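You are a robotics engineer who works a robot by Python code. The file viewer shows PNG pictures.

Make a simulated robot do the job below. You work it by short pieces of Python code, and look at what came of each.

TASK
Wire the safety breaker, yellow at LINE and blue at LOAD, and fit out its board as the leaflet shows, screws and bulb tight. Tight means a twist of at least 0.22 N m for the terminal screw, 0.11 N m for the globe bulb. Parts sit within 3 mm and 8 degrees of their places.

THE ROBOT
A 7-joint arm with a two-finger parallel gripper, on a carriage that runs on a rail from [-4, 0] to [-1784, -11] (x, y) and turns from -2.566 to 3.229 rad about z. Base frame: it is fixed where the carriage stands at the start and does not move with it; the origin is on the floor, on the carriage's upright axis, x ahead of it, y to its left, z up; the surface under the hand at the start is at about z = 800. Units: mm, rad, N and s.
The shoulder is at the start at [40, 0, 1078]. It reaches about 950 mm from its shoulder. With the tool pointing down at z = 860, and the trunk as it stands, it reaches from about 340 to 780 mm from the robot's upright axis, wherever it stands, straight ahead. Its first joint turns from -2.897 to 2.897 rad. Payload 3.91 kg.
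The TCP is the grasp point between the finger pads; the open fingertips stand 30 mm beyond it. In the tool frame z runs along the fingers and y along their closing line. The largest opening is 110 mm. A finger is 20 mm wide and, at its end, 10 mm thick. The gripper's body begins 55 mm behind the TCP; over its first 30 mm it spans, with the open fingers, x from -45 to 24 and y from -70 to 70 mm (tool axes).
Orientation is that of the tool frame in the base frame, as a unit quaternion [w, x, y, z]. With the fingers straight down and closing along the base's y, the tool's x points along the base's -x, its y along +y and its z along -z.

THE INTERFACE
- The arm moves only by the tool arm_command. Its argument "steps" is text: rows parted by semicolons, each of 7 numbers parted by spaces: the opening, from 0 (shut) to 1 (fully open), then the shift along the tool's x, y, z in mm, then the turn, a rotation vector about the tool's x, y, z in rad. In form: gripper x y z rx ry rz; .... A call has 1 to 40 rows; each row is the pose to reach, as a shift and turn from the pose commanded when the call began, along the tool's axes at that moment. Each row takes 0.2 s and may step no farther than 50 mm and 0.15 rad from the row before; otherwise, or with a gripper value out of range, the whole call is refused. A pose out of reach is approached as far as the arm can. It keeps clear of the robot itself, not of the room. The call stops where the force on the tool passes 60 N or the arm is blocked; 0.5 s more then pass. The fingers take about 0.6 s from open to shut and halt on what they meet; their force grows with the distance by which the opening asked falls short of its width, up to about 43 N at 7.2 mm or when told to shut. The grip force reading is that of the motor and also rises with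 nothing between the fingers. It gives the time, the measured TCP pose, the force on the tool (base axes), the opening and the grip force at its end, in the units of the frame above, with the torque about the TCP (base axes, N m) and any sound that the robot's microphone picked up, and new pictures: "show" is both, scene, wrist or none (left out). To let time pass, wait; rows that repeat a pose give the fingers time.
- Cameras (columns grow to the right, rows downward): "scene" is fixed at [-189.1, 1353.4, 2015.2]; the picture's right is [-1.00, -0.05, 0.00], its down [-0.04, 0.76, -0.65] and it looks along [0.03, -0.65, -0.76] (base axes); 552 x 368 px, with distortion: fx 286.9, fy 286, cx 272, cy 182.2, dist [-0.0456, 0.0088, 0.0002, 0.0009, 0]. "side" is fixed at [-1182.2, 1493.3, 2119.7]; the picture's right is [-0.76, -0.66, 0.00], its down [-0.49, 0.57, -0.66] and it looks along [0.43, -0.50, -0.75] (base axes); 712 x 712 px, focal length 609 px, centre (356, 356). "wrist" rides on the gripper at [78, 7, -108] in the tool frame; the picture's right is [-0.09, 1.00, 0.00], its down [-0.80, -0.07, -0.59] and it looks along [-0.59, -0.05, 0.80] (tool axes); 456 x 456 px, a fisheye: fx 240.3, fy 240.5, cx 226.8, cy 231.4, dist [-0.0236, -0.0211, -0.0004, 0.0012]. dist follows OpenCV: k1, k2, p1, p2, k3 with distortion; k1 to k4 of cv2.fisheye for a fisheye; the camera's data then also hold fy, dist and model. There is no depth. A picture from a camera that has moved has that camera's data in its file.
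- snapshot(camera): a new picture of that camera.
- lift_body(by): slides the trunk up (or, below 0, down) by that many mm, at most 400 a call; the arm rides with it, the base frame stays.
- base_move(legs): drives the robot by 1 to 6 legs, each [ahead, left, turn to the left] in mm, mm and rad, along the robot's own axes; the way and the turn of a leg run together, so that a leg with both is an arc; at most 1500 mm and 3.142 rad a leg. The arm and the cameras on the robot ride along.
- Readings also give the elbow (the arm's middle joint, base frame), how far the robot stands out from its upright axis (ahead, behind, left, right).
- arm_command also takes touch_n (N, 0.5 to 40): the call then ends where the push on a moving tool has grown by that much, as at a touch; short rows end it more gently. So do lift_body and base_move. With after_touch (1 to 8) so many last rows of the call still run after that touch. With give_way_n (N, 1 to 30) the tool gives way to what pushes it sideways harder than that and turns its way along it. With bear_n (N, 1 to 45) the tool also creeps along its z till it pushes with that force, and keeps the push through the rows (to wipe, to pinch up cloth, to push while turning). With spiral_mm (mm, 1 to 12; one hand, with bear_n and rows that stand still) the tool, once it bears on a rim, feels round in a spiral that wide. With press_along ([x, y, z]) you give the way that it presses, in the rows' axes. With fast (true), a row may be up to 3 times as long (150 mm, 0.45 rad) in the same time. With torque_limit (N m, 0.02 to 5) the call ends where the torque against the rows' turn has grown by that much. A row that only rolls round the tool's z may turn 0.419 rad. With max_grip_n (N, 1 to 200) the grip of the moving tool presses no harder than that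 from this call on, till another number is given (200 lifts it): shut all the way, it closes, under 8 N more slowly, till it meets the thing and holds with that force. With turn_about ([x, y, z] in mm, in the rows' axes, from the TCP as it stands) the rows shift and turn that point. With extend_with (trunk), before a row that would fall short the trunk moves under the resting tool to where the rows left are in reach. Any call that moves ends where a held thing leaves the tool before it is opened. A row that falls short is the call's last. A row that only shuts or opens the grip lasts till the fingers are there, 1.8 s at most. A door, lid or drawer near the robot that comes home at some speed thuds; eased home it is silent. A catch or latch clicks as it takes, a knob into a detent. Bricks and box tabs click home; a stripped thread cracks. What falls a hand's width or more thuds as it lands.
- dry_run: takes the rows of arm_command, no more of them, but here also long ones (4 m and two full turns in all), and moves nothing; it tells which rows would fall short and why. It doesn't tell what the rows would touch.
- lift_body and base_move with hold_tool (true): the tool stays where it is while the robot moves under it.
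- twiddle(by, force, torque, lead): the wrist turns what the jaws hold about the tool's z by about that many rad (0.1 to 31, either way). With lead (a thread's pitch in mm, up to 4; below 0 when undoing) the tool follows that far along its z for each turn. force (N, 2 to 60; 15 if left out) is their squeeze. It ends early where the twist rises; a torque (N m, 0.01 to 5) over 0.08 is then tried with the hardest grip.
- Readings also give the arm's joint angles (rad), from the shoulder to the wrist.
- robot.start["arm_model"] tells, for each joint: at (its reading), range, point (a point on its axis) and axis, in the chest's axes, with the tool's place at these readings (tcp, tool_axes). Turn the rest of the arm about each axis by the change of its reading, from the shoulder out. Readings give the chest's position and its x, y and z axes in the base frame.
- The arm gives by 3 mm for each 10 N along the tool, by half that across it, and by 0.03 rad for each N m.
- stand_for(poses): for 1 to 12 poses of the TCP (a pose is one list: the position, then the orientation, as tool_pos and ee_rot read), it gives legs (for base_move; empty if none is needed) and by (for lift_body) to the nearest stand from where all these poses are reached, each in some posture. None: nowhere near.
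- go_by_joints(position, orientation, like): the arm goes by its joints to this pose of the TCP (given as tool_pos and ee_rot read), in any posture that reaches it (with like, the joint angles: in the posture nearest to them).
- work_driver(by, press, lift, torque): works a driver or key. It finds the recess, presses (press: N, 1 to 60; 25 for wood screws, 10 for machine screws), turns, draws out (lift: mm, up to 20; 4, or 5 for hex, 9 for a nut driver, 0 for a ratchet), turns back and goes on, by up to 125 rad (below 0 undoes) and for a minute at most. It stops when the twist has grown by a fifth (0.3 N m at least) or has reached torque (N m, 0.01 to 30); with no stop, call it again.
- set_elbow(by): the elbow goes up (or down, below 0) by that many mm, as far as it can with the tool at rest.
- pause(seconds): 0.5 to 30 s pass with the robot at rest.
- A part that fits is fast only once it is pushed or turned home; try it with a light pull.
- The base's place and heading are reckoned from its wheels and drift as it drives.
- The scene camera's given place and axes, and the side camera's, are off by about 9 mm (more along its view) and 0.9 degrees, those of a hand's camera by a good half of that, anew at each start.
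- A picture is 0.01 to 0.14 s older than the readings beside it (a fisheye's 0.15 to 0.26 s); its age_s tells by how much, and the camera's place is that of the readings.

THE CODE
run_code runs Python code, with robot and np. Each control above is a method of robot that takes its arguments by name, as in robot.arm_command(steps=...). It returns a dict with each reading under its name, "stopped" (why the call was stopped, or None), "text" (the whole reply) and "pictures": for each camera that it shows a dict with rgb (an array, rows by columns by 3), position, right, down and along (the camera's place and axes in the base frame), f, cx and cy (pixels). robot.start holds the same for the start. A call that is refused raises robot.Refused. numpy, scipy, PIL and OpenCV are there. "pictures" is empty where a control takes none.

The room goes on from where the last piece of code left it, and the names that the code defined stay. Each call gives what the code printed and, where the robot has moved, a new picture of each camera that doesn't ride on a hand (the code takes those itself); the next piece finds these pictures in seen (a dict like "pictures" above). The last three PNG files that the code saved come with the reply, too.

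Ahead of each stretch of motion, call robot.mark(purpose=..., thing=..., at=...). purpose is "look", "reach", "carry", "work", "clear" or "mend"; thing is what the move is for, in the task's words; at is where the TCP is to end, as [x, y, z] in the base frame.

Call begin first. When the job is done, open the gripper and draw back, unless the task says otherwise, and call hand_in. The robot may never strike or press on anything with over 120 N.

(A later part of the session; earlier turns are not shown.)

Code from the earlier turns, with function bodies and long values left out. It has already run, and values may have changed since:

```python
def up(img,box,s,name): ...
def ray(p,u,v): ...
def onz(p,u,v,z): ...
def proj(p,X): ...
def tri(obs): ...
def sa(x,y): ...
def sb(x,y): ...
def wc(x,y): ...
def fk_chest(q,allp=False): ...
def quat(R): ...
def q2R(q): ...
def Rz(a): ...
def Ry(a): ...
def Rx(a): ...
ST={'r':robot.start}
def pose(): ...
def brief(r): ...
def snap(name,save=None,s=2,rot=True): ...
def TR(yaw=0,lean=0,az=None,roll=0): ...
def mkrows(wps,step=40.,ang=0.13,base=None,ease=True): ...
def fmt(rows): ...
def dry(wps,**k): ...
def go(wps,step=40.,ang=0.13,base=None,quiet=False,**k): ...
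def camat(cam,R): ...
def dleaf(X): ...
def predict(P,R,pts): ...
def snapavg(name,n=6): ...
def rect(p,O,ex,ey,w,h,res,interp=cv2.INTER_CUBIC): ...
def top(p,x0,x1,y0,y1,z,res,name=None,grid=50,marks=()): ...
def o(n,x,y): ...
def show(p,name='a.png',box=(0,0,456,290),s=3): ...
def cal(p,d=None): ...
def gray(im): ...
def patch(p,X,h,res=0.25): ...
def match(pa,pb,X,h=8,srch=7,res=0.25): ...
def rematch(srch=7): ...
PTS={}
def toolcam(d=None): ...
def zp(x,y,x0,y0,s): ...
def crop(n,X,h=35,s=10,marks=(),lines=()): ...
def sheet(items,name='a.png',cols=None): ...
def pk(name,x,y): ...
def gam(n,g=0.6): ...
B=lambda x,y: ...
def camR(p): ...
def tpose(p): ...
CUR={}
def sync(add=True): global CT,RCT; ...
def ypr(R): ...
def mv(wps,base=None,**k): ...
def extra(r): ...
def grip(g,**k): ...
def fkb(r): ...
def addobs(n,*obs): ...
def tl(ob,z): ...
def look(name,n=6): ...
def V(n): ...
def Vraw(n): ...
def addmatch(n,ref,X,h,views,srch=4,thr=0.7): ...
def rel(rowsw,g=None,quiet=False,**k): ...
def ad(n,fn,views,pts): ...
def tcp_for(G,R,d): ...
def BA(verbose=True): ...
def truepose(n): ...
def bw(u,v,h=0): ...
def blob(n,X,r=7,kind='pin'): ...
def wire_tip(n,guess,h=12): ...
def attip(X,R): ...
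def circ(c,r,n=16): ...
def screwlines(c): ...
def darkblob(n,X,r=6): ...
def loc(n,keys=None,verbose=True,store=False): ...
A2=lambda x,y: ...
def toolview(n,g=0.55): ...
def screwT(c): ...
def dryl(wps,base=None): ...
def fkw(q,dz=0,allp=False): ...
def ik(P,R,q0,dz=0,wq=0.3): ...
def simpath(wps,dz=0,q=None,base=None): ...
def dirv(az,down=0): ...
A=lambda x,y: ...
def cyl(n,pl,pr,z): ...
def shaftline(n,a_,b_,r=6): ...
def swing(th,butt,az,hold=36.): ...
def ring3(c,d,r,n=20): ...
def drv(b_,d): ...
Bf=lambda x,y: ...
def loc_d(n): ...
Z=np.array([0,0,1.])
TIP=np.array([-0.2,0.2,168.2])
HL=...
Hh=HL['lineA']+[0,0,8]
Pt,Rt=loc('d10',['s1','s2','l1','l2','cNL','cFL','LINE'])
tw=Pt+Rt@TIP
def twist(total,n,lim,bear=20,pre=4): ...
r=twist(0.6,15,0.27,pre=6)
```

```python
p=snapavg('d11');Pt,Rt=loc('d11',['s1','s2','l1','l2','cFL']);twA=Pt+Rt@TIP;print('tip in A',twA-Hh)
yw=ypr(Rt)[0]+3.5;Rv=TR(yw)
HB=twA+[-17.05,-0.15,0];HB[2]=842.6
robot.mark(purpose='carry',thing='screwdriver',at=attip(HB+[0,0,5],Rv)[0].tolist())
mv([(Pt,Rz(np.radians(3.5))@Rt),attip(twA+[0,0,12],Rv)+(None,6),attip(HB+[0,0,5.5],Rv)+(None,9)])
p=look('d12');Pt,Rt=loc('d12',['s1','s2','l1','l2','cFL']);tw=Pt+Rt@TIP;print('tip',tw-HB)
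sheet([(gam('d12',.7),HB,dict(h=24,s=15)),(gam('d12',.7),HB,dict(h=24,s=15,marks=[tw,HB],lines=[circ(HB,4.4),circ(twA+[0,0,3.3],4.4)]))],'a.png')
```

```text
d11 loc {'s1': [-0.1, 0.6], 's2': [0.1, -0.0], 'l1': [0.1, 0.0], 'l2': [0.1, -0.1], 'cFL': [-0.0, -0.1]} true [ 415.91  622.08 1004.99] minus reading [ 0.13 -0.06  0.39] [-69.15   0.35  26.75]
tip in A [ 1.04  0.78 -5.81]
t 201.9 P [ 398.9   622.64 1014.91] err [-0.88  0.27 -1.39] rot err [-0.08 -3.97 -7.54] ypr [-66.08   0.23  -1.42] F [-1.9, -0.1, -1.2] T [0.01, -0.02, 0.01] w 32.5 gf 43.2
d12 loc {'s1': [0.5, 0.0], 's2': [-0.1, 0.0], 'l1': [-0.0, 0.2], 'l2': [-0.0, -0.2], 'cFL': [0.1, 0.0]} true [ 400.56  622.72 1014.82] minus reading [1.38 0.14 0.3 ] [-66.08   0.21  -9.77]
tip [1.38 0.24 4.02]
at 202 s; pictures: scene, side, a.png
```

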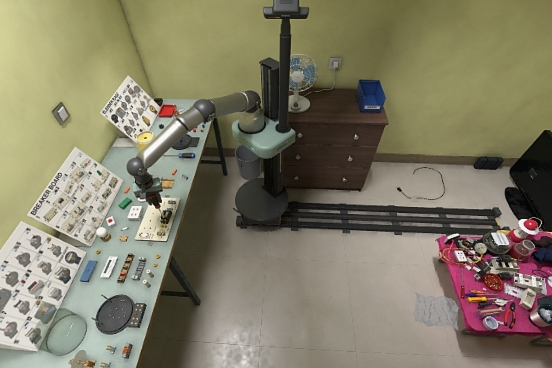

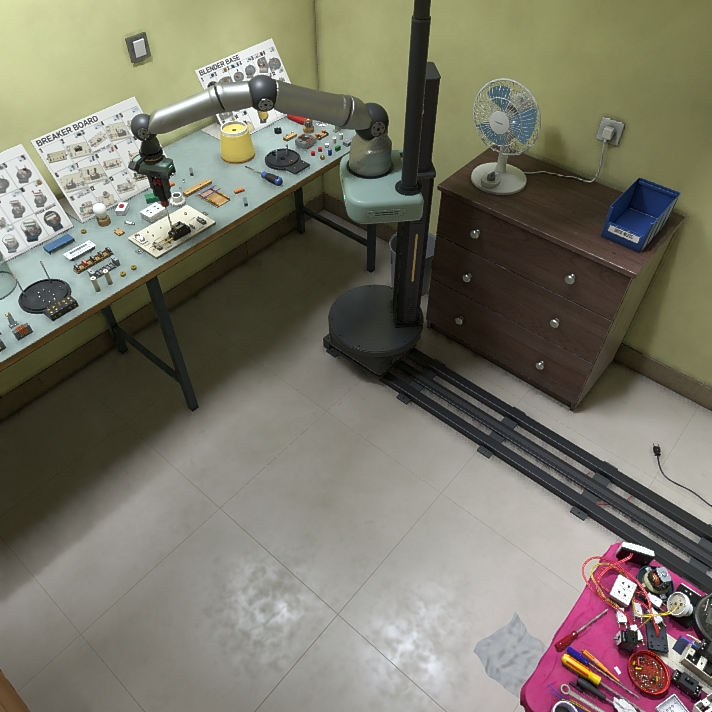

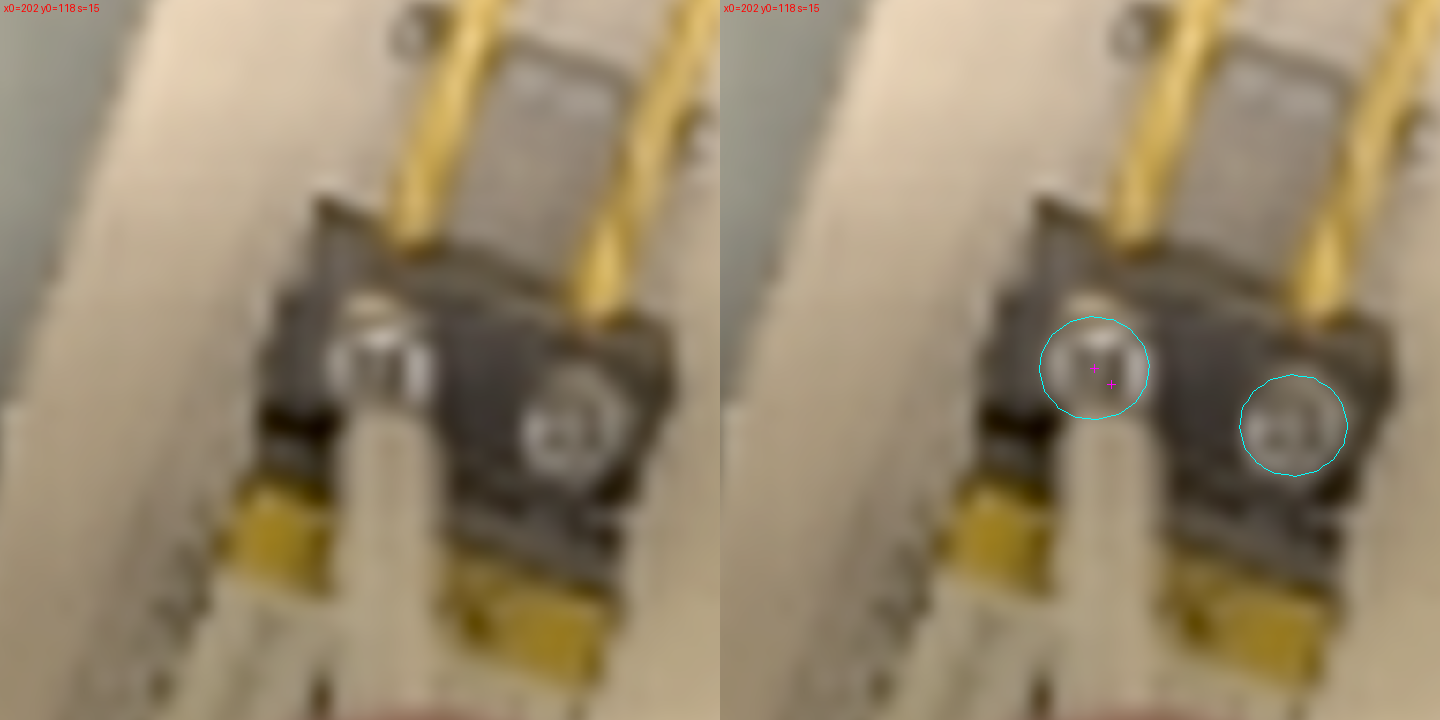

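```python
rel([(-1.1,-0.2,0.7)])
robot.mark(purpose='work',thing='terminal screw',at=CUR['p'][0].tolist())
def drive(press=15,torque=0.3):
    for i in range(3):
        r=robot.work_driver(by=40,press=press,lift=4,torque=torque);ST['r']=r;sync()
        print('t',r['clock'],r['tool_pos'],ypr(CUR['p'][1]),'T',r['torque'],'w',r['gripper_width'],'j7',r['joint angles'][6]);extra(r)
        rest=[l for l in r['text'].split('\n') if l.startswith(('heard','stopped','amiss'))]
        if r['stopped'] or rest or r['turned']<5 or i==1:break
    return r
r=drive()
```

```text
t 203.0 P [ 399.34  623.55 1014.99] ypr [-66.09   0.27 -11.29] F [0.4, 0.1, -0.5] T [0.02, 0.01, -0.01] w 32.5 gf 43.2
t 253.1 [399.8, 620.1, 1010.9] [-87.96   0.26 113.46] T [0.02, 0.02, -0.02] w 32.7 j7 2.367
  > turned: 13.718
t 285.6 [399.1, 619.7, 1005.4] [48.75  0.36 10.71] T [0.02, 0.02, 0.01] w 32.7 j7 0.147
  STOP: the twist has grown
  > turned: 11.798
  > stopped: the twist has grown
at 286 s; pictures: scene, side
```

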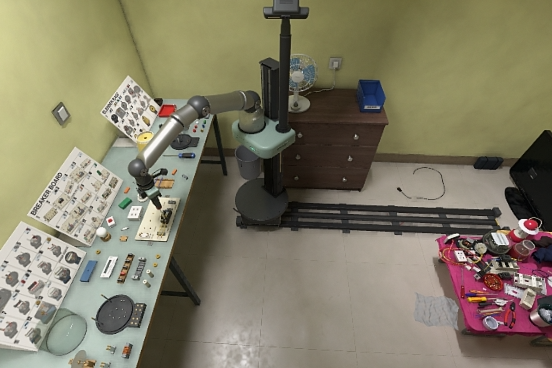

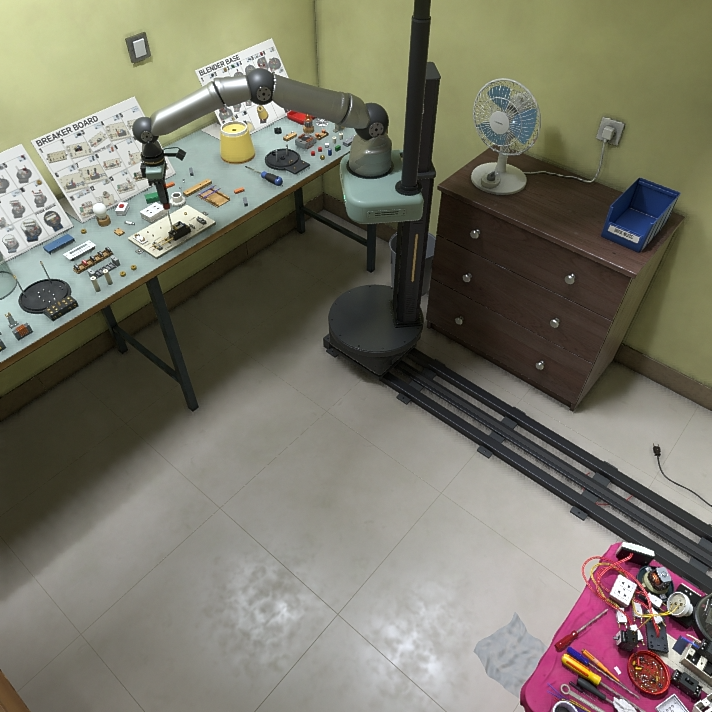

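```python
r=twist(0.6,15,0.27,pre=5)
p=snapavg('d13');Pt,Rt=loc('d13',['s1','s2','l1','l2','cFR','lpin','rA','rB']);tw=Pt+Rt@TIP;print('tip',tw)
sheet([(gam('d13',.7),[407,630,835],dict(h=30,s=12)),(toolview('d13',.6),[226,203],dict(h=60,s=6,lines=drv(-36*Z,Z)))],'a.png')
```

```text
t 288.0 P [ 399.71  622.62 1002.83] rolled 0.106 F [0.3, -1.2, 1.2] T [-0.08, -0.01, 0.13] w 32.7 j7 0.248
  STOP: stopped in row 10: the torque grew by the amount asked; the commanded pose is now the measured one
  > stopped in row 10: the torque grew by the amount asked; the commanded pose is now the measured one
d13 loc {'s1': [-0.0, -0.2], 's2': [-0.0, 0.2], 'cFR': [-0.4, -0.0], 'lpin': [-0.7, -1.1], 'rA': [2.5, 0.3], 'rB': [-0.0, 0.1]} true [ 400.29  621.73 1003.65] minus reading [ 0.58 -0.89  0.82] [ 42.61   0.21 -67.83]
tip [400.53 621.45 835.45]
at 288 s; pictures: scene, side, a.png
```

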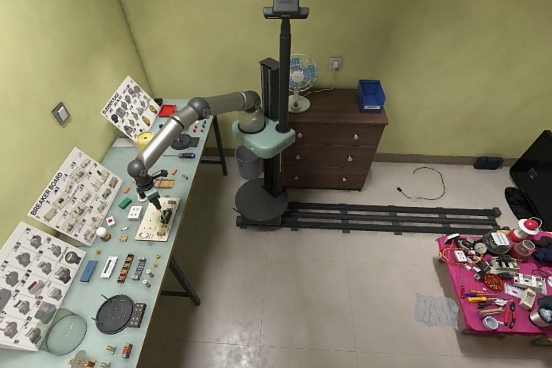

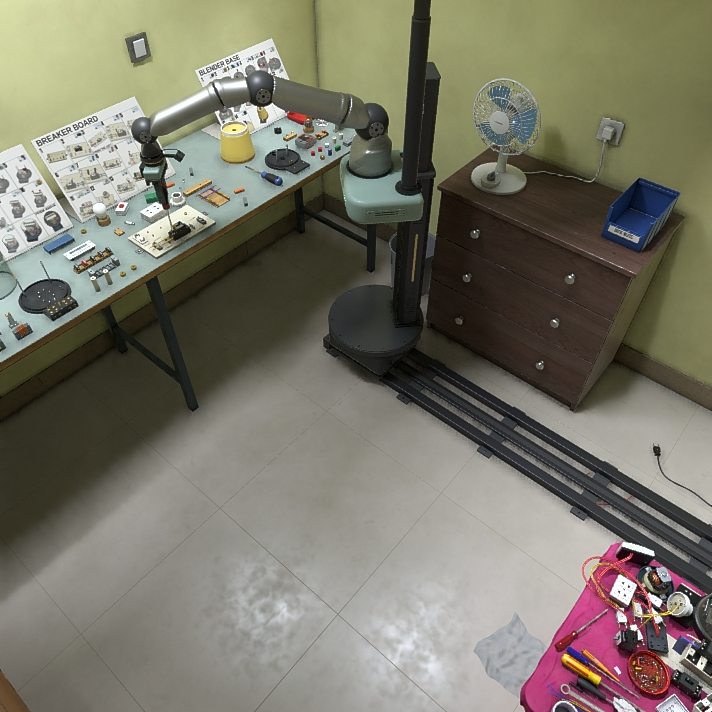

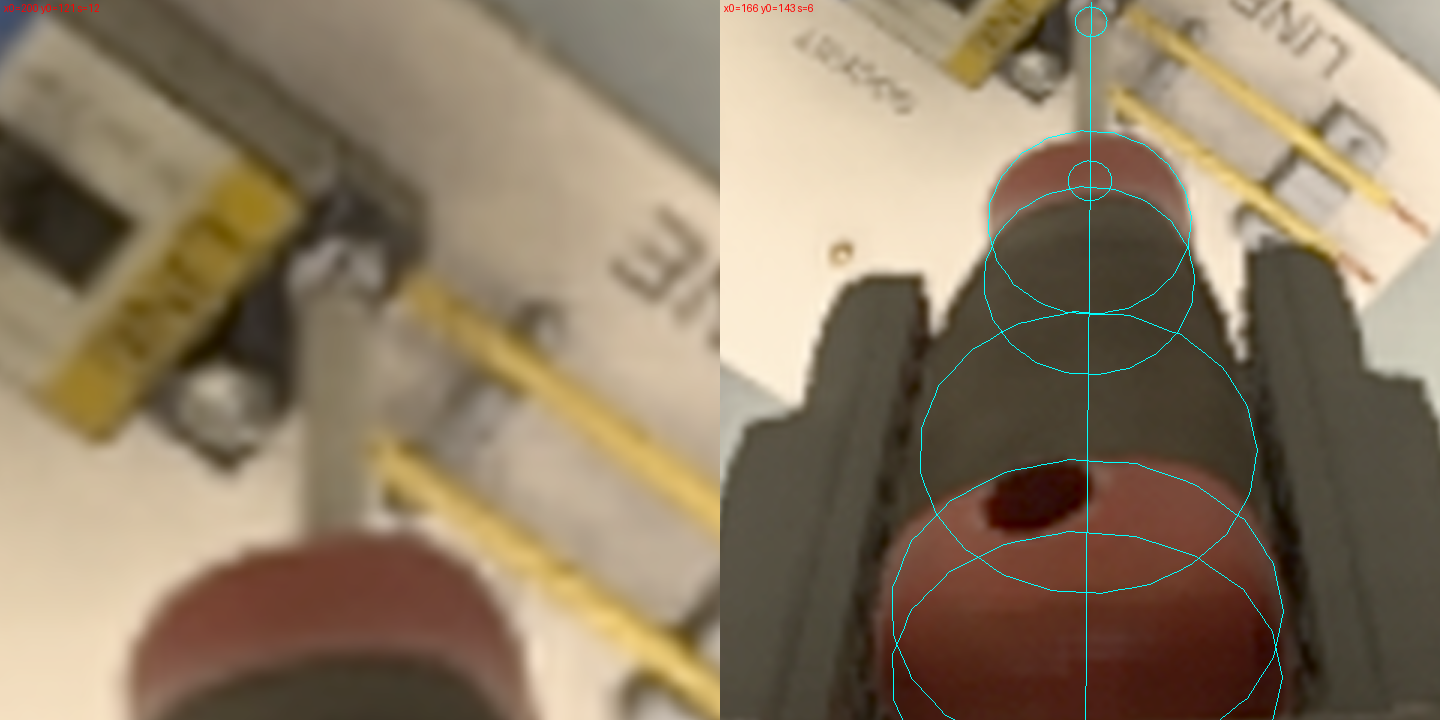

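```python
Ra=TR(180+12.4,86.8,12.4);Ta=np.array([362.1,399.2,815.16])
robot.mark(purpose='carry',thing='screwdriver',at=Ta.tolist())
R0_=Rz(np.radians(3))@Rt
wps=[(Pt,R0_),(Pt+[0,0,16],R0_,None,8),attip([412,612,885],TR(75,4,45)),attip([440,580,895],TR(120,18,38)),attip([480,520,895],TR(160,42,25)),attip([522,448,868],TR(188,74,15)),(Ta+[0,0,22],Ra),(Ta+[0,0,6],Ra,None,8)]
rows,_=mkrows(wps,base=CUR['p'],ang=0.12);print(len(rows),robot.dry_run(steps=fmt(rows))['text'])
mv(wps,ang=0.12)
p=look('d14');Pt,Rt=loc_d('d14');print(Pt-Ta,ST['r']['joint angles']);show(V('d14'))
```

```text
34 every row is in reach
t 295.7 P [359.94 399.72 821.71] err [-2.16  0.52  0.55] rot err [-0.38  1.37 -1.87] ypr [-167.7    86.72   12.29] F [0.1, 0.6, -1.1] T [-0.02, 0.04, 0.02] w 32.7 gf 43.0
d14 7 true [360.68 400.16 820.33] [-167.82   86.61   12.25]
[-1.42  0.96  5.17] [-0.723, 1.381, -0.353, 2.0, -1.963, 1.262, 0.332]
at 296 s; pictures: scene, side, a.png
```

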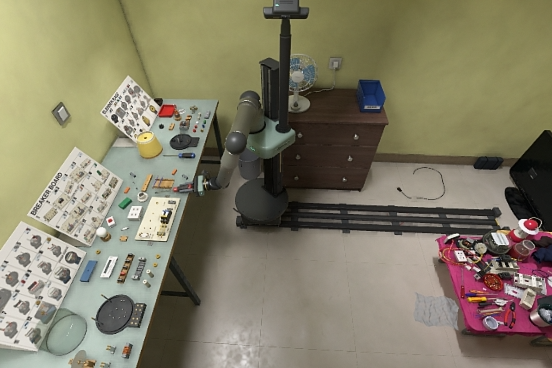

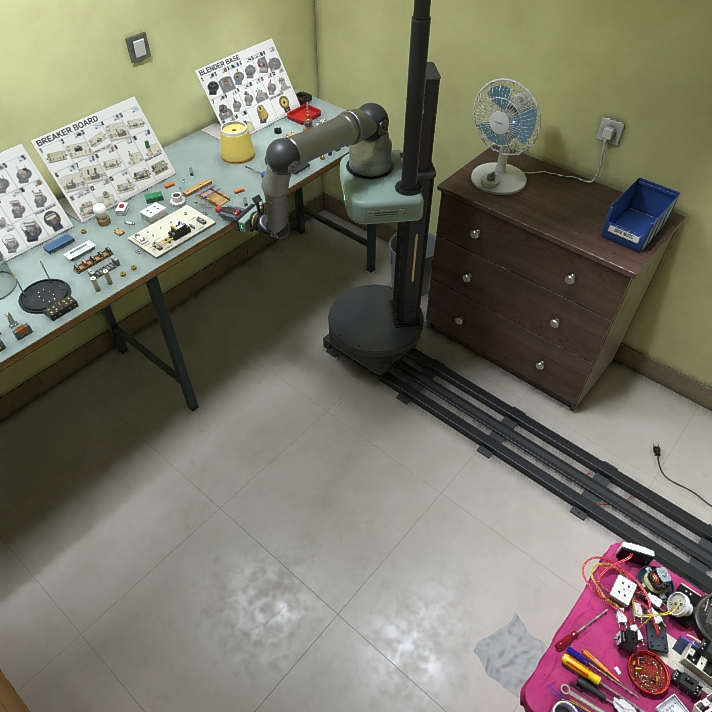

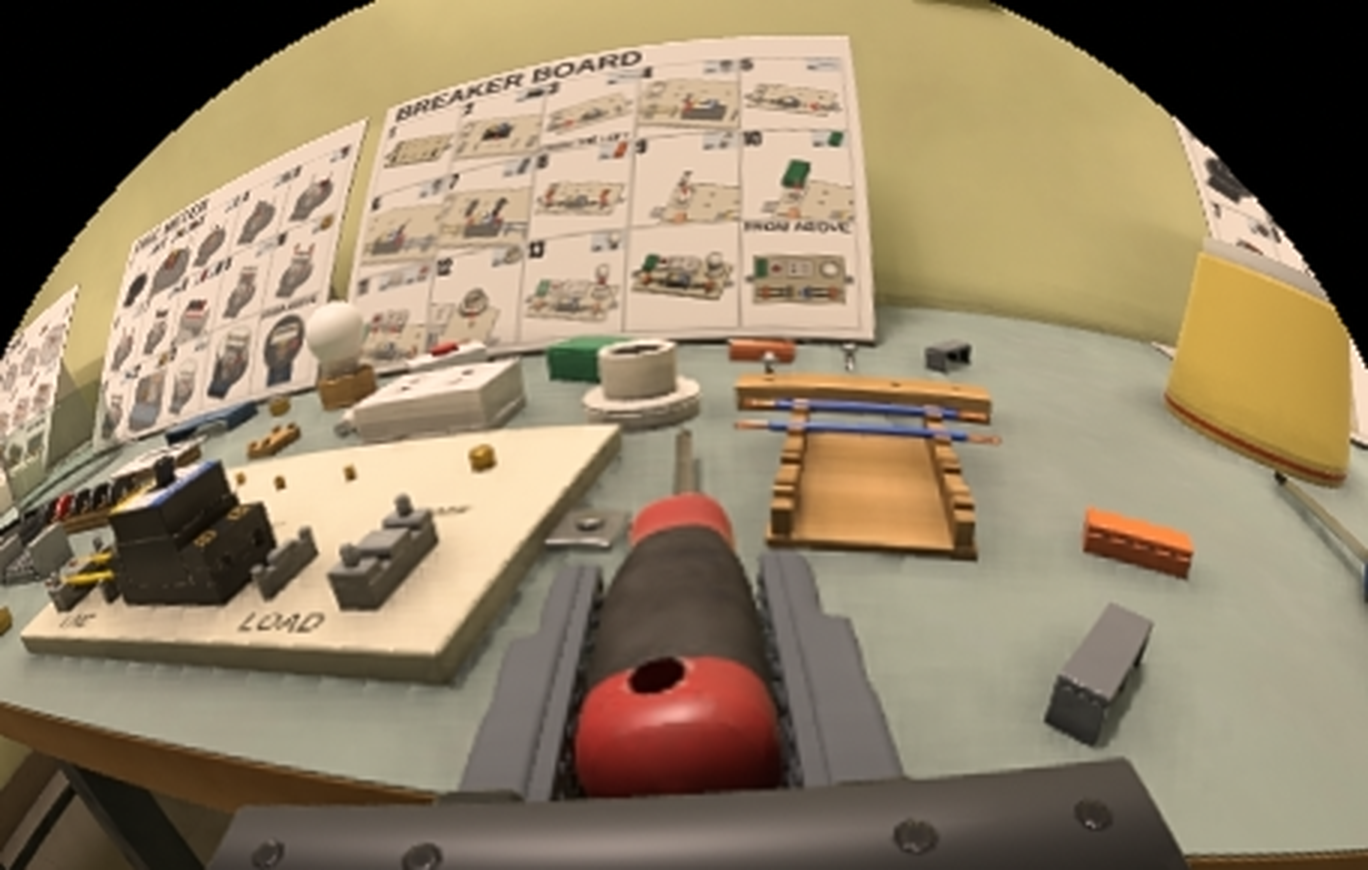

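```python
mv([(Pt+[1,-0.5,-3],Rt),(Pt+[1,-0.5,-7.5],Rt,None,1.5)],touch_n=2.5)
robot.mark(purpose='clear',thing='screwdriver',at=[365,400,870])
grip(0.4)
p=look('d15');Pt,Rt=loc_d('d15');DREST=(Pt.copy(),Rt.copy())
Rw=TR(90.4);G=np.array([516.65,371.15,815.8]);T=tcp_for(G,Rw,26.5)
robot.mark(purpose='reach',thing='blue wire',at=T.tolist())
wps=[(Pt+[0,0,30],TR(192,84,12.4),0.42,15),([400,400,900],TR(175,50,12),0.3),([480,380,905],TR(125,12,12),0.18),(T+[-4,0,40],Rw,0.16),(T+[0,0,9],Rw,0.16,16)]
rows,_=mkrows(wps,base=CUR['p']);print(len(rows),robot.dry_run(steps=fmt(rows))['text'])
mv(wps)
p=look('u1');Pt,Rt=loc('u1',['h1','h2','h3','cFR','ear']);print(Pt-T,ST['r']['joint angles'])
top(V('u1'),440,570,290,450,815.8,0.14,'b.png',grid=10,marks=[PTS[k] for k in PTS if k[:2]=='tB']);show(V('u1'))
```

```text
t 297.8 P [362.54 400.2  815.8 ] err [0.87 0.54 2.97] rot err [ 0.39 -3.86 -0.71] ypr [-167.84   86.83   12.21] F [0.9, -1.1, 0.2] T [0.0, -0.05, -0.01] w 32.7 gf 43.3
  STOP: stopped in row 4: the force on the tool changed by as much as was asked; the commanded pose now lies on the row's line, as far along as the tool got
  > stopped in row 4: the force on the tool changed by as much as was asked; the commanded pose now lies on the row's line, as far along as the tool got
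t 298.4 P [362.55 400.2  815.8 ] ypr [-167.83   86.84   12.22] F [1.2, 0.1, 0.4] T [-0.01, -0.01, -0.01] w 43.6 gf 0.0
  > mean force: [-0.06, -0.14, -0.19]
d15 8 true [362.34 400.05 815.09] [-167.82   86.75   12.22]
24 every row is in reach
t 304.2 P [517.93 371.71 849.8 ] err [ 1.28  0.56 -1.5 ] rot err [2.77 1.95 1.08] ypr [ 90.46   0.19 125.21] F [-0.5, 0.3, -0.5] T [0.03, 0.02, -0.01] w 18.4 gf 0.1
u1 loc {'h1': [0.2, 0.1], 'h2': [0.0, 0.0], 'h3': [-0.1, -0.1]} true [517.13 372.15 850.3 ] minus reading [-0.93  0.49  0.26] [ 90.5    0.21 113.51]
[0.48 1.   8.  ] [-0.344, 1.285, -0.984, 1.456, -1.972, -1.054, 1.482]
at 305 s; pictures: scene, side, b.png, a.png
```

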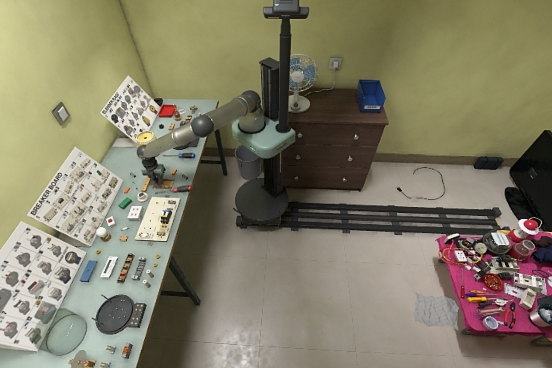

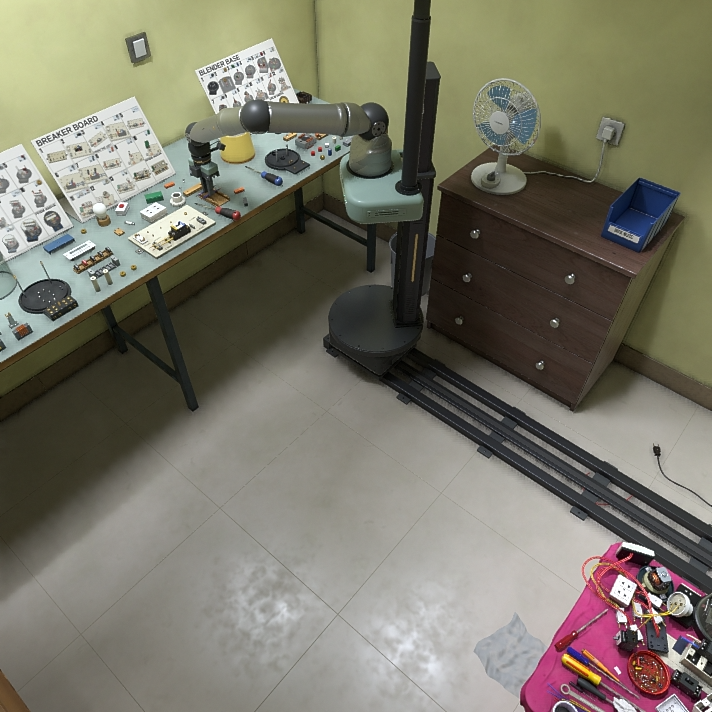

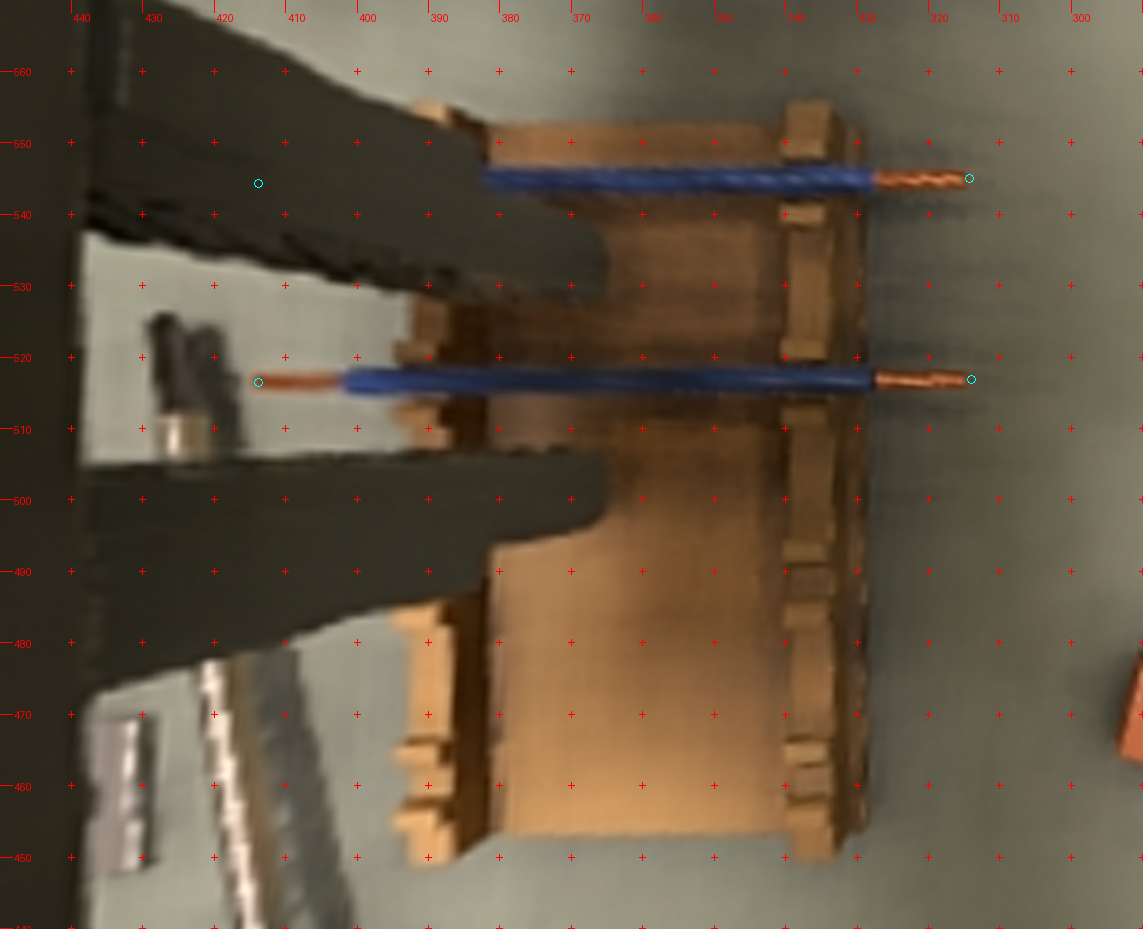

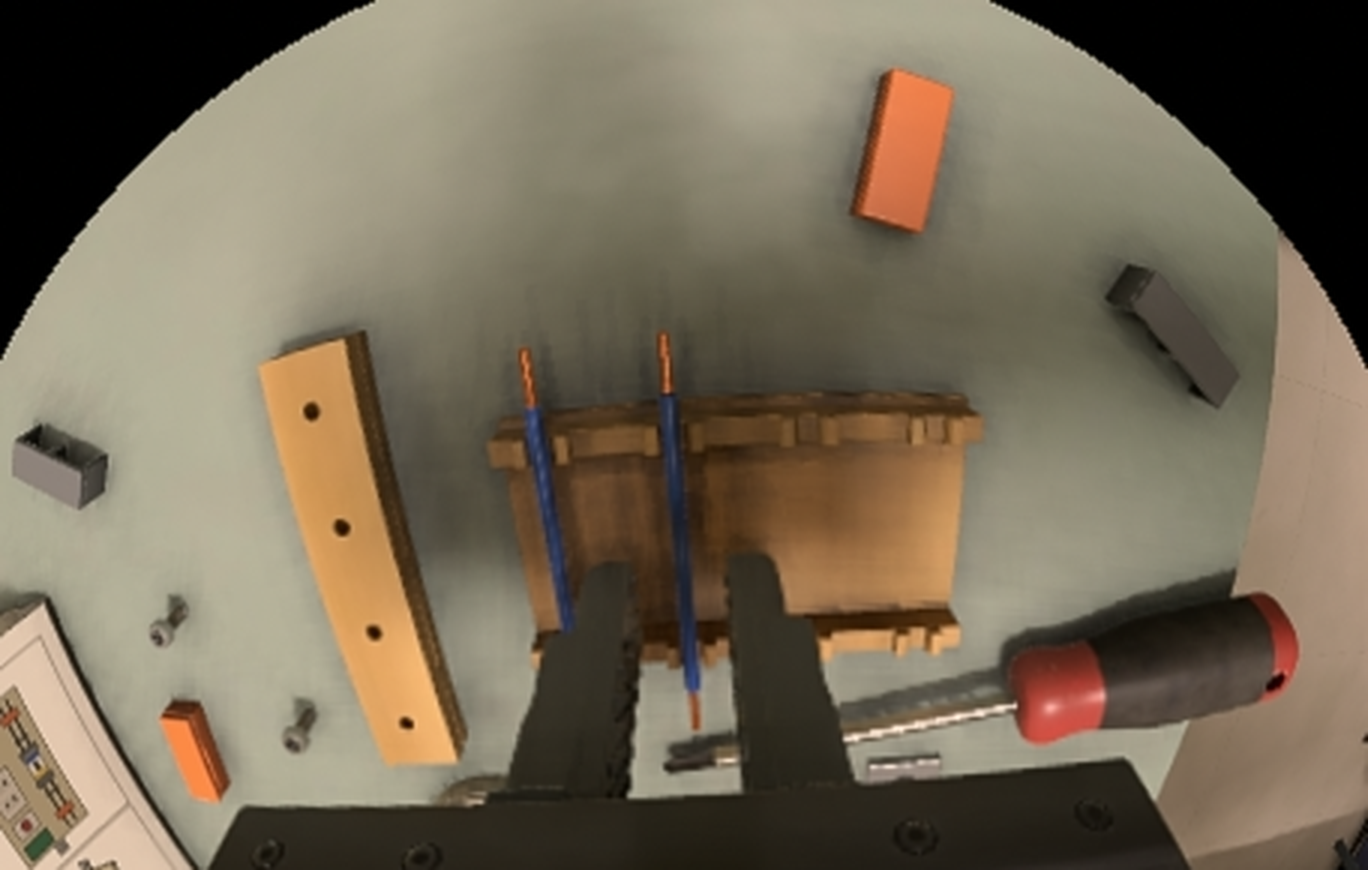

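```python
def blue_pick(name,G,tail):
    R=CUR['p'][1];T=tcp_for(G,R,26.5)
    mv([(T+[0,0,3],R),(T,R)]);grip(0.0)
    p=look(name);Pt,Rt=loc(name,['h1','h2','h3'])
    uv=wire_tip(name,tail);tl_=onz(V(name),*uv,815.8)
    d=Rt@np.array([-1,0,0.]);d[2]=0;d/=np.linalg.norm(d)
    TAIL=Rt.T@(tl_-Pt);TIP=Rt.T@(tl_+99.7*d-Pt);TIP[1]=0.15-0.5*(TAIL[1]-0.15)
    print('tail',tl_,TAIL,'tip',TIP);return TAIL,TIP,Rt
TAIL,TIP,Rp=blue_pick('u2',np.array([516.65,371.35,815.8]),np.array([516.9,314.1,815.8]))
def Rblue(pitch):return Rx(-np.radians(pitch))@Rz(np.radians(90.5-ypr(Rp)[0]))@Rp
XA,XB=416.4,399.35
robot.mark(purpose='carry',thing='blue wire',at=attip([XA,570.7,822.1],Rblue(0))[0].tolist())
P,R=CUR['p']
mv([(P+[0,0,28],R,None,28),attip([490,460,858],Rblue(2)),attip([XA+4,548,856],Rblue(5)),attip([XA,555.5,830],Rblue(5.5))+(None,14)])
p=look('u3');LK=['s1','s2','lpin','LAMP','LOAD','cNR','cFR','ear','rA','rB'];Pt,Rt=loc('u3',LK);print('tip',Pt+Rt@TIP,'tail',Pt+Rt@TAIL,ST['r']['joint angles'])
sheet([(gam('u3'),[228,165],dict(h=80,s=6,marks=[Pt+Rt@TIP,Pt+Rt@TAIL]))],'a.png')
```

```text
t 305.3 P [516.12 370.94 842.34] err [-0.57 -0.32  0.04] rot err [-1.47  0.08  3.67] ypr [ 90.71   0.14 129.88] F [0.4, -0.4, -1.0] T [0.01, -0.01, -0.01] w 18.4 gf 0.1
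t 305.9 P [517.44 370.59 843.86] ypr [ 90.63   0.21 113.14] F [-0.5, -0.2, 0.0] T [-0.02, 0.03, -0.04] w 2.2 gf 43.5
  > mean force: [-0.54, -0.31, 0.16]
u2 loc {'h1': [0.0, -0.1], 'h2': [-0.0, 0.1], 'h3': [0.1, -0.0]} true [516.62 370.31 843.17] minus reading [-0.79 -0.33 -0.66] [ 90.64   0.19 121.85]
tail [517.1  314.18 815.8 ] [56.2   0.11 27.21] tip [-43.5    0.17  27.49]
t 308.5 P [415.93 514.02 860.88] err [-1.07 -0.73 -0.54] rot err [-1.46 -1.35  1.75] ypr [ 90.59   5.43 -90.11] F [0.5, 0.1, -0.8] T [0.0, 0.02, -0.01] w 2.2 gf 43.0
u3 loc {'lpin': [0.6, 2.1], 'LAMP': [-0.1, -0.2], 'LOAD': [0.0, -0.2], 'cNR': [-0.0, 0.1], 'cFR': [-0.6, -0.2]} true [416.26 513.84 861.16] minus reading [ 0.36 -0.34  0.14] [ 90.61   5.41 -90.03]
tip [415.63 554.55 829.69] tail [416.74 455.33 839.36] [-0.595, 1.344, -1.031, 1.272, -2.077, -1.176, 1.915]
at 309 s; pictures: scene, side, a.png
```

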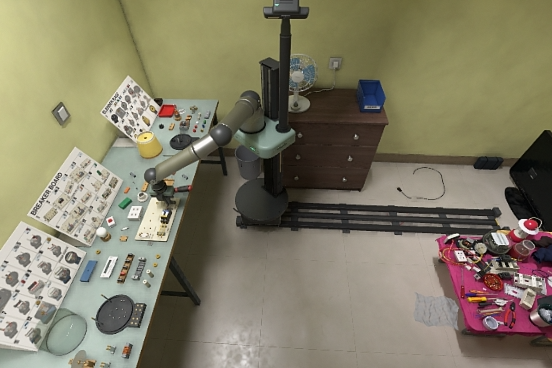

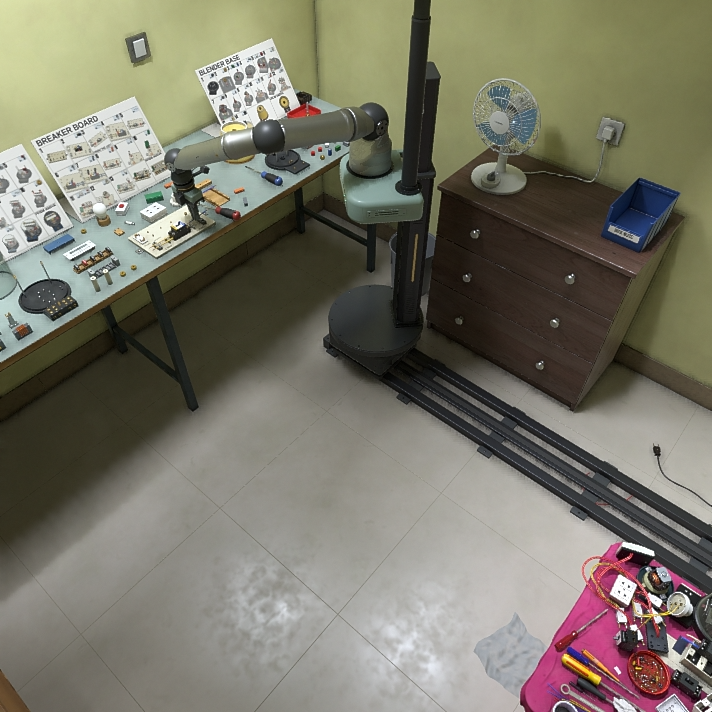

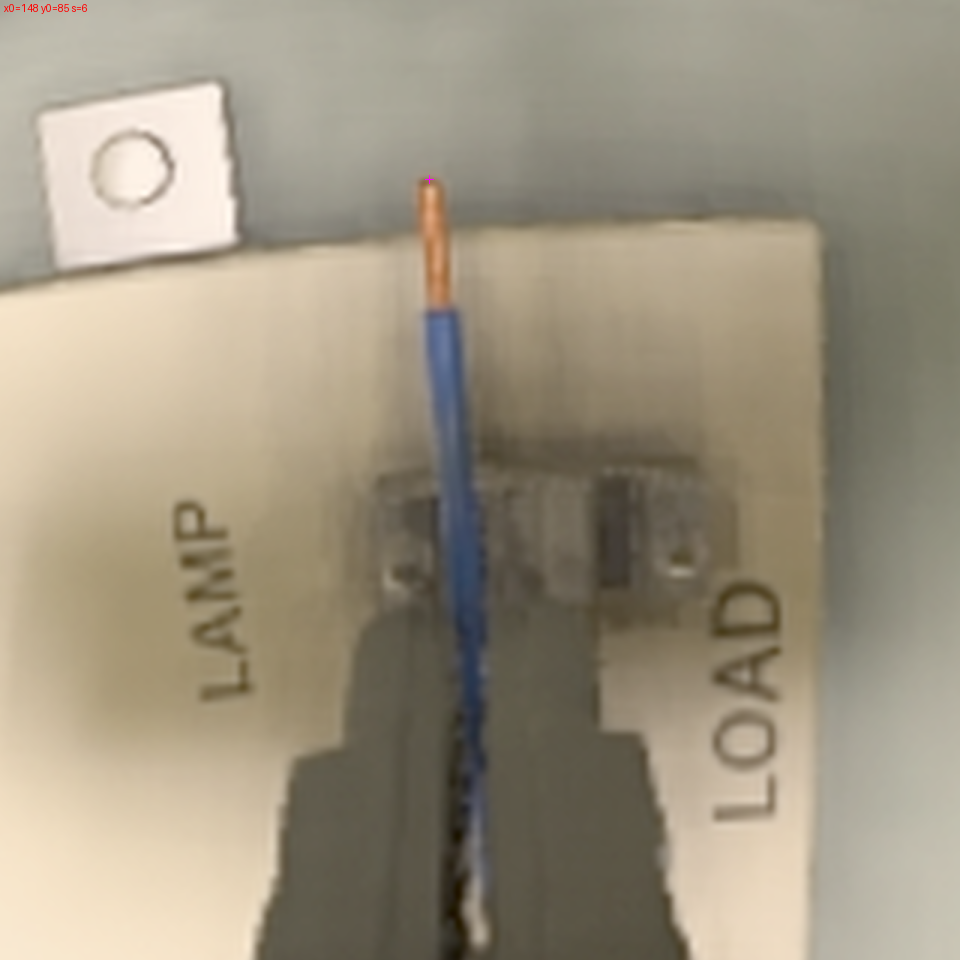

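```python
LK=['s1','s2','LAMP','LOAD','cNR','cFR','ear']
def blue_in(X,nm):
    mv([attip([X,557.0,826.5],Rblue(5.5)),attip([X,557.0,822.6],Rblue(5.5))+(None,2)],touch_n=3)
    p=look(nm+'a');Pt,Rt=loc(nm+'a',LK);tw=Pt+Rt@TIP;print('tip',tw,ST['r']['text'].split('\n')[4])
    if abs(tw[0]-X)>1.5 or abs(tw[2]-822.3)>1.5 or ST['r']['stopped']:return
    robot.mark(purpose='work',thing='blue wire',at=attip([X,570.7,822.1],Rblue(0))[0].tolist())
    mv([attip([X,557.6,822.3],Rblue(5.5)),attip([X,561.2,822.15],Rblue(5.5))+(None,1.8),attip([X,563.4,822.15],Rblue(2.7))+(None,2.5),attip([X,565.8,822.2],Rblue(0))+(None,2.5),attip([X-0.05,573,822.2],Rblue(0))+(None,2)],touch_n=6)
    p=look(nm+'b');Pt,Rt=loc(nm+'b',LK);print('tip',Pt+Rt@TIP,'tail',Pt+Rt@TAIL,ST['r']['text'].split('\n')[4:6])
    sheet([(gam(nm+'b'),[228,165],dict(h=80,s=6,marks=[Pt+Rt@TIP,Pt+Rt@TAIL]))],'a.png')
blue_in(XA,'u4')
```

```text
t 310.0 P [417.65 518.07 853.35] err [ 0.65  1.82 -0.67] rot err [-1.85 -0.07  0.97] ypr [ 90.55   5.45 -90.93] F [0.0, 0.6, 0.7] T [0.0, -0.01, -0.01] w 2.2 gf 43.5
u4a loc {'LAMP': [0.1, -0.5], 'cNR': [0.1, 0.1], 'cFR': [-0.3, 0.2]} true [417.63 517.37 854.17] minus reading [-0.02 -0.81  0.81] [ 90.56   5.46 -90.76]
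tip [416.99 558.05 822.66] mean force: [-0.33, -0.3, -0.42]
t 312.8 P [417.4  527.22 849.51] err [ 0.46 -2.21 -0.05] rot err [-1.36  0.98 -6.61] ypr [ 90.12   0.17 152.2 ] F [-0.4, -2.7, 0.9] T [-0.06, 0.02, 0.02] w 2.2 gf 42.9
u4b loc {'s1': [0.2, -0.1], 'LAMP': [-0.0, -0.2], 'LOAD': [-0.1, -0.0], 'cNR': [0.2, 0.5], 'cFR': [-0.3, 0.1]} true [417.17 527.86 849.68] minus reading [-0.21  0.69  0.11] [ 90.11   0.16 162.35]
tip [416.84 571.38 822.23] tail [417.09 471.69 822.42] ['mean force: [-0.96, -2.66, -0.37]', 'torque: [-0.05, 0.0, -0.01]']
at 313 s; pictures: scene, side, a.png
```

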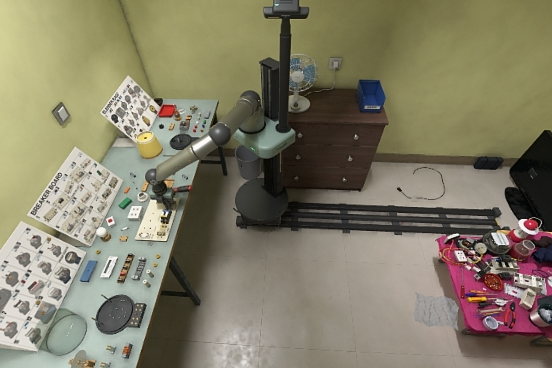

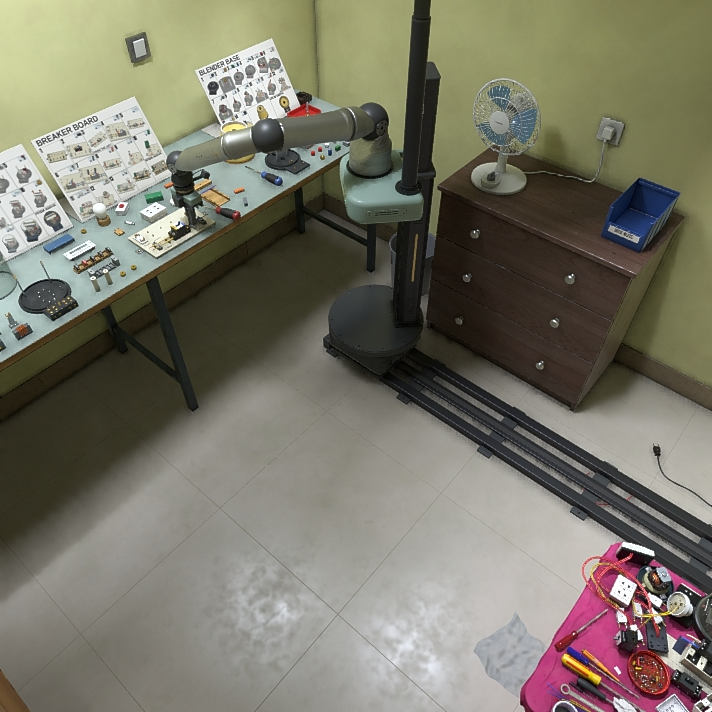

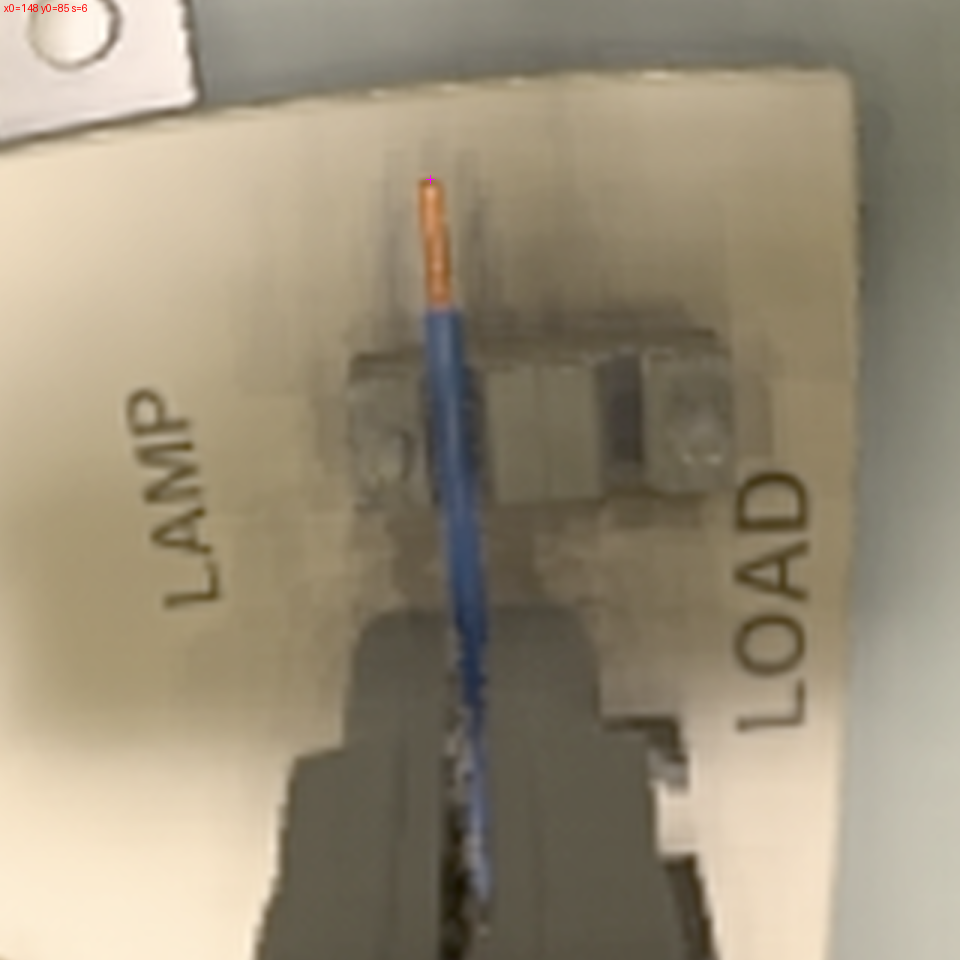

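```python
def wire_release():
    P,R=CUR['p'];base=(P+[0.2,1.0,0],R)
    return [(P,R,0.0),(P,R,0.065),(P,R,0.065),(P+[0,0,14],R,0.065,14),(P+[2,-6,42],R,0.1)],base
robot.mark(purpose='clear',thing='blue wire',at=(CUR['p'][0]+[2,-6,42]).tolist())
w_,base=wire_release();mv(w_,base=base)
snapavg('u5')
Rw=TR(90.5);G=np.array([544.65,371.2,815.8]);T=tcp_for(G,Rw,26.5)
robot.mark(purpose='reach',thing='blue wire',at=T.tolist())
mv([(T+[-20,25,45],Rw,0.15),(T+[0,0,26],Rw,0.15),(T+[0,0,8],Rw,0.15,18)])
p=look('u6');Pt,Rt=loc('u6',['h1','h2','h3']);print(Pt-T)
uv=wire_tip('u6',PTS['tB2b']);tl_=onz(V('u6'),*uv,815.8);print(tl_)
G=tl_+[-0.45,56.9,0]
TAIL,TIP,Rp=blue_pick('u7',G,tl_)
robot.mark(purpose='carry',thing='blue wire',at=attip([XB,570.7,822.1],Rblue(0))[0].tolist())
P,R=CUR['p']
mv([(P+[0,0,28],R,None,28),attip([505,455,860],Rblue(2)),attip([XB+4,548,858],Rblue(5)),attip([XB,555.5,831],Rblue(5.5))+(None,14)])
p=look('u8');Pt,Rt=loc('u8',LK);print('tip',Pt+Rt@TIP,'tail',Pt+Rt@TAIL,ST['r']['joint angles'])
sheet([(gam('u8'),[228,165],dict(h=80,s=6,marks=[Pt+Rt@TIP,Pt+Rt@TAIL]))],'a.png');show(V('u5'),'b.png')
```

```text
t 315.1 P [419.37 522.23 891.06] err [ 0.2   0.37 -0.62] rot err [-0.23 -0.71 -1.23] ypr [ 90.04   0.12 162.4 ] F [-0.1, -0.3, 1.0] T [0.01, 0.01, 0.0] w 10.8 gf 0.0
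t 317.0 P [545.83 371.24 848.39] err [ 1.18  0.04 -1.91] rot err [ 4.67 -0.26  3.28] ypr [90.69  0.27 86.96] F [0.4, 0.3, 1.3] T [0.04, -0.04, -0.04] w 16.5 gf 0.0
u6 loc {'h1': [0.0, 0.0], 'h2': [-0.1, 0.2], 'h3': [0.1, -0.2]} true [545.16 371.61 848.78] minus reading [-0.46 -0.03  0.08] [90.69  0.27 77.3 ]
[0.51 0.41 6.48]
[544.96 314.67 815.8 ]
t 318.1 P [543.79 372.04 843.89] err [-0.69  0.59  1.59] rot err [ 0.1   0.45 -0.36] ypr [90.67  0.28 82.83] F [0.5, 0.1, -0.1] T [-0.02, 0.01, 0.06] w 16.5 gf 0.1
t 318.7 P [543.79 372.14 843.89] ypr [90.68  0.28 82.58] F [0.2, -0.4, -1.2] T [-0.01, 0.0, 0.02] w 2.3 gf 43.3
  > mean force: [0.09, -0.03, -0.55]
u7 loc {'h1': [0.1, -0.1], 'h2': [-0.0, 0.0], 'h3': [-0.1, -0.0]} true [543.83 371.36 843.41] minus reading [ 0.04 -0.77 -0.48] [90.68  0.27 81.84]
tail [544.44 314.61 815.8 ] [56.88  0.08 27.35] tip [-42.82   0.19  27.8 ]
t 321.6 P [400.49 515.11 861.97] err [ 0.6  -0.29 -0.62] rot err [-3.17  2.37 -1.84] ypr [ 90.4    5.42 -91.12] F [0.1, -0.6, 0.2] T [0.01, 0.03, -0.05] w 2.3 gf 43.5
u8 loc {'LAMP': [-0.0, -0.2], 'cNR': [0.0, 0.1], 'cFR': [-0.0, 0.1]} true [400.25 515.3  862.14] minus reading [-0.08  0.03  0.03] [ 90.44   5.39 -91.14]
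tip [399.68 555.32 830.44] tail [400.57 456.11 840.25] [-0.63, 1.33, -1.026, 1.314, -2.075, -1.166, 1.916]
at 322 s; pictures: scene, side, a.png, b.png
```

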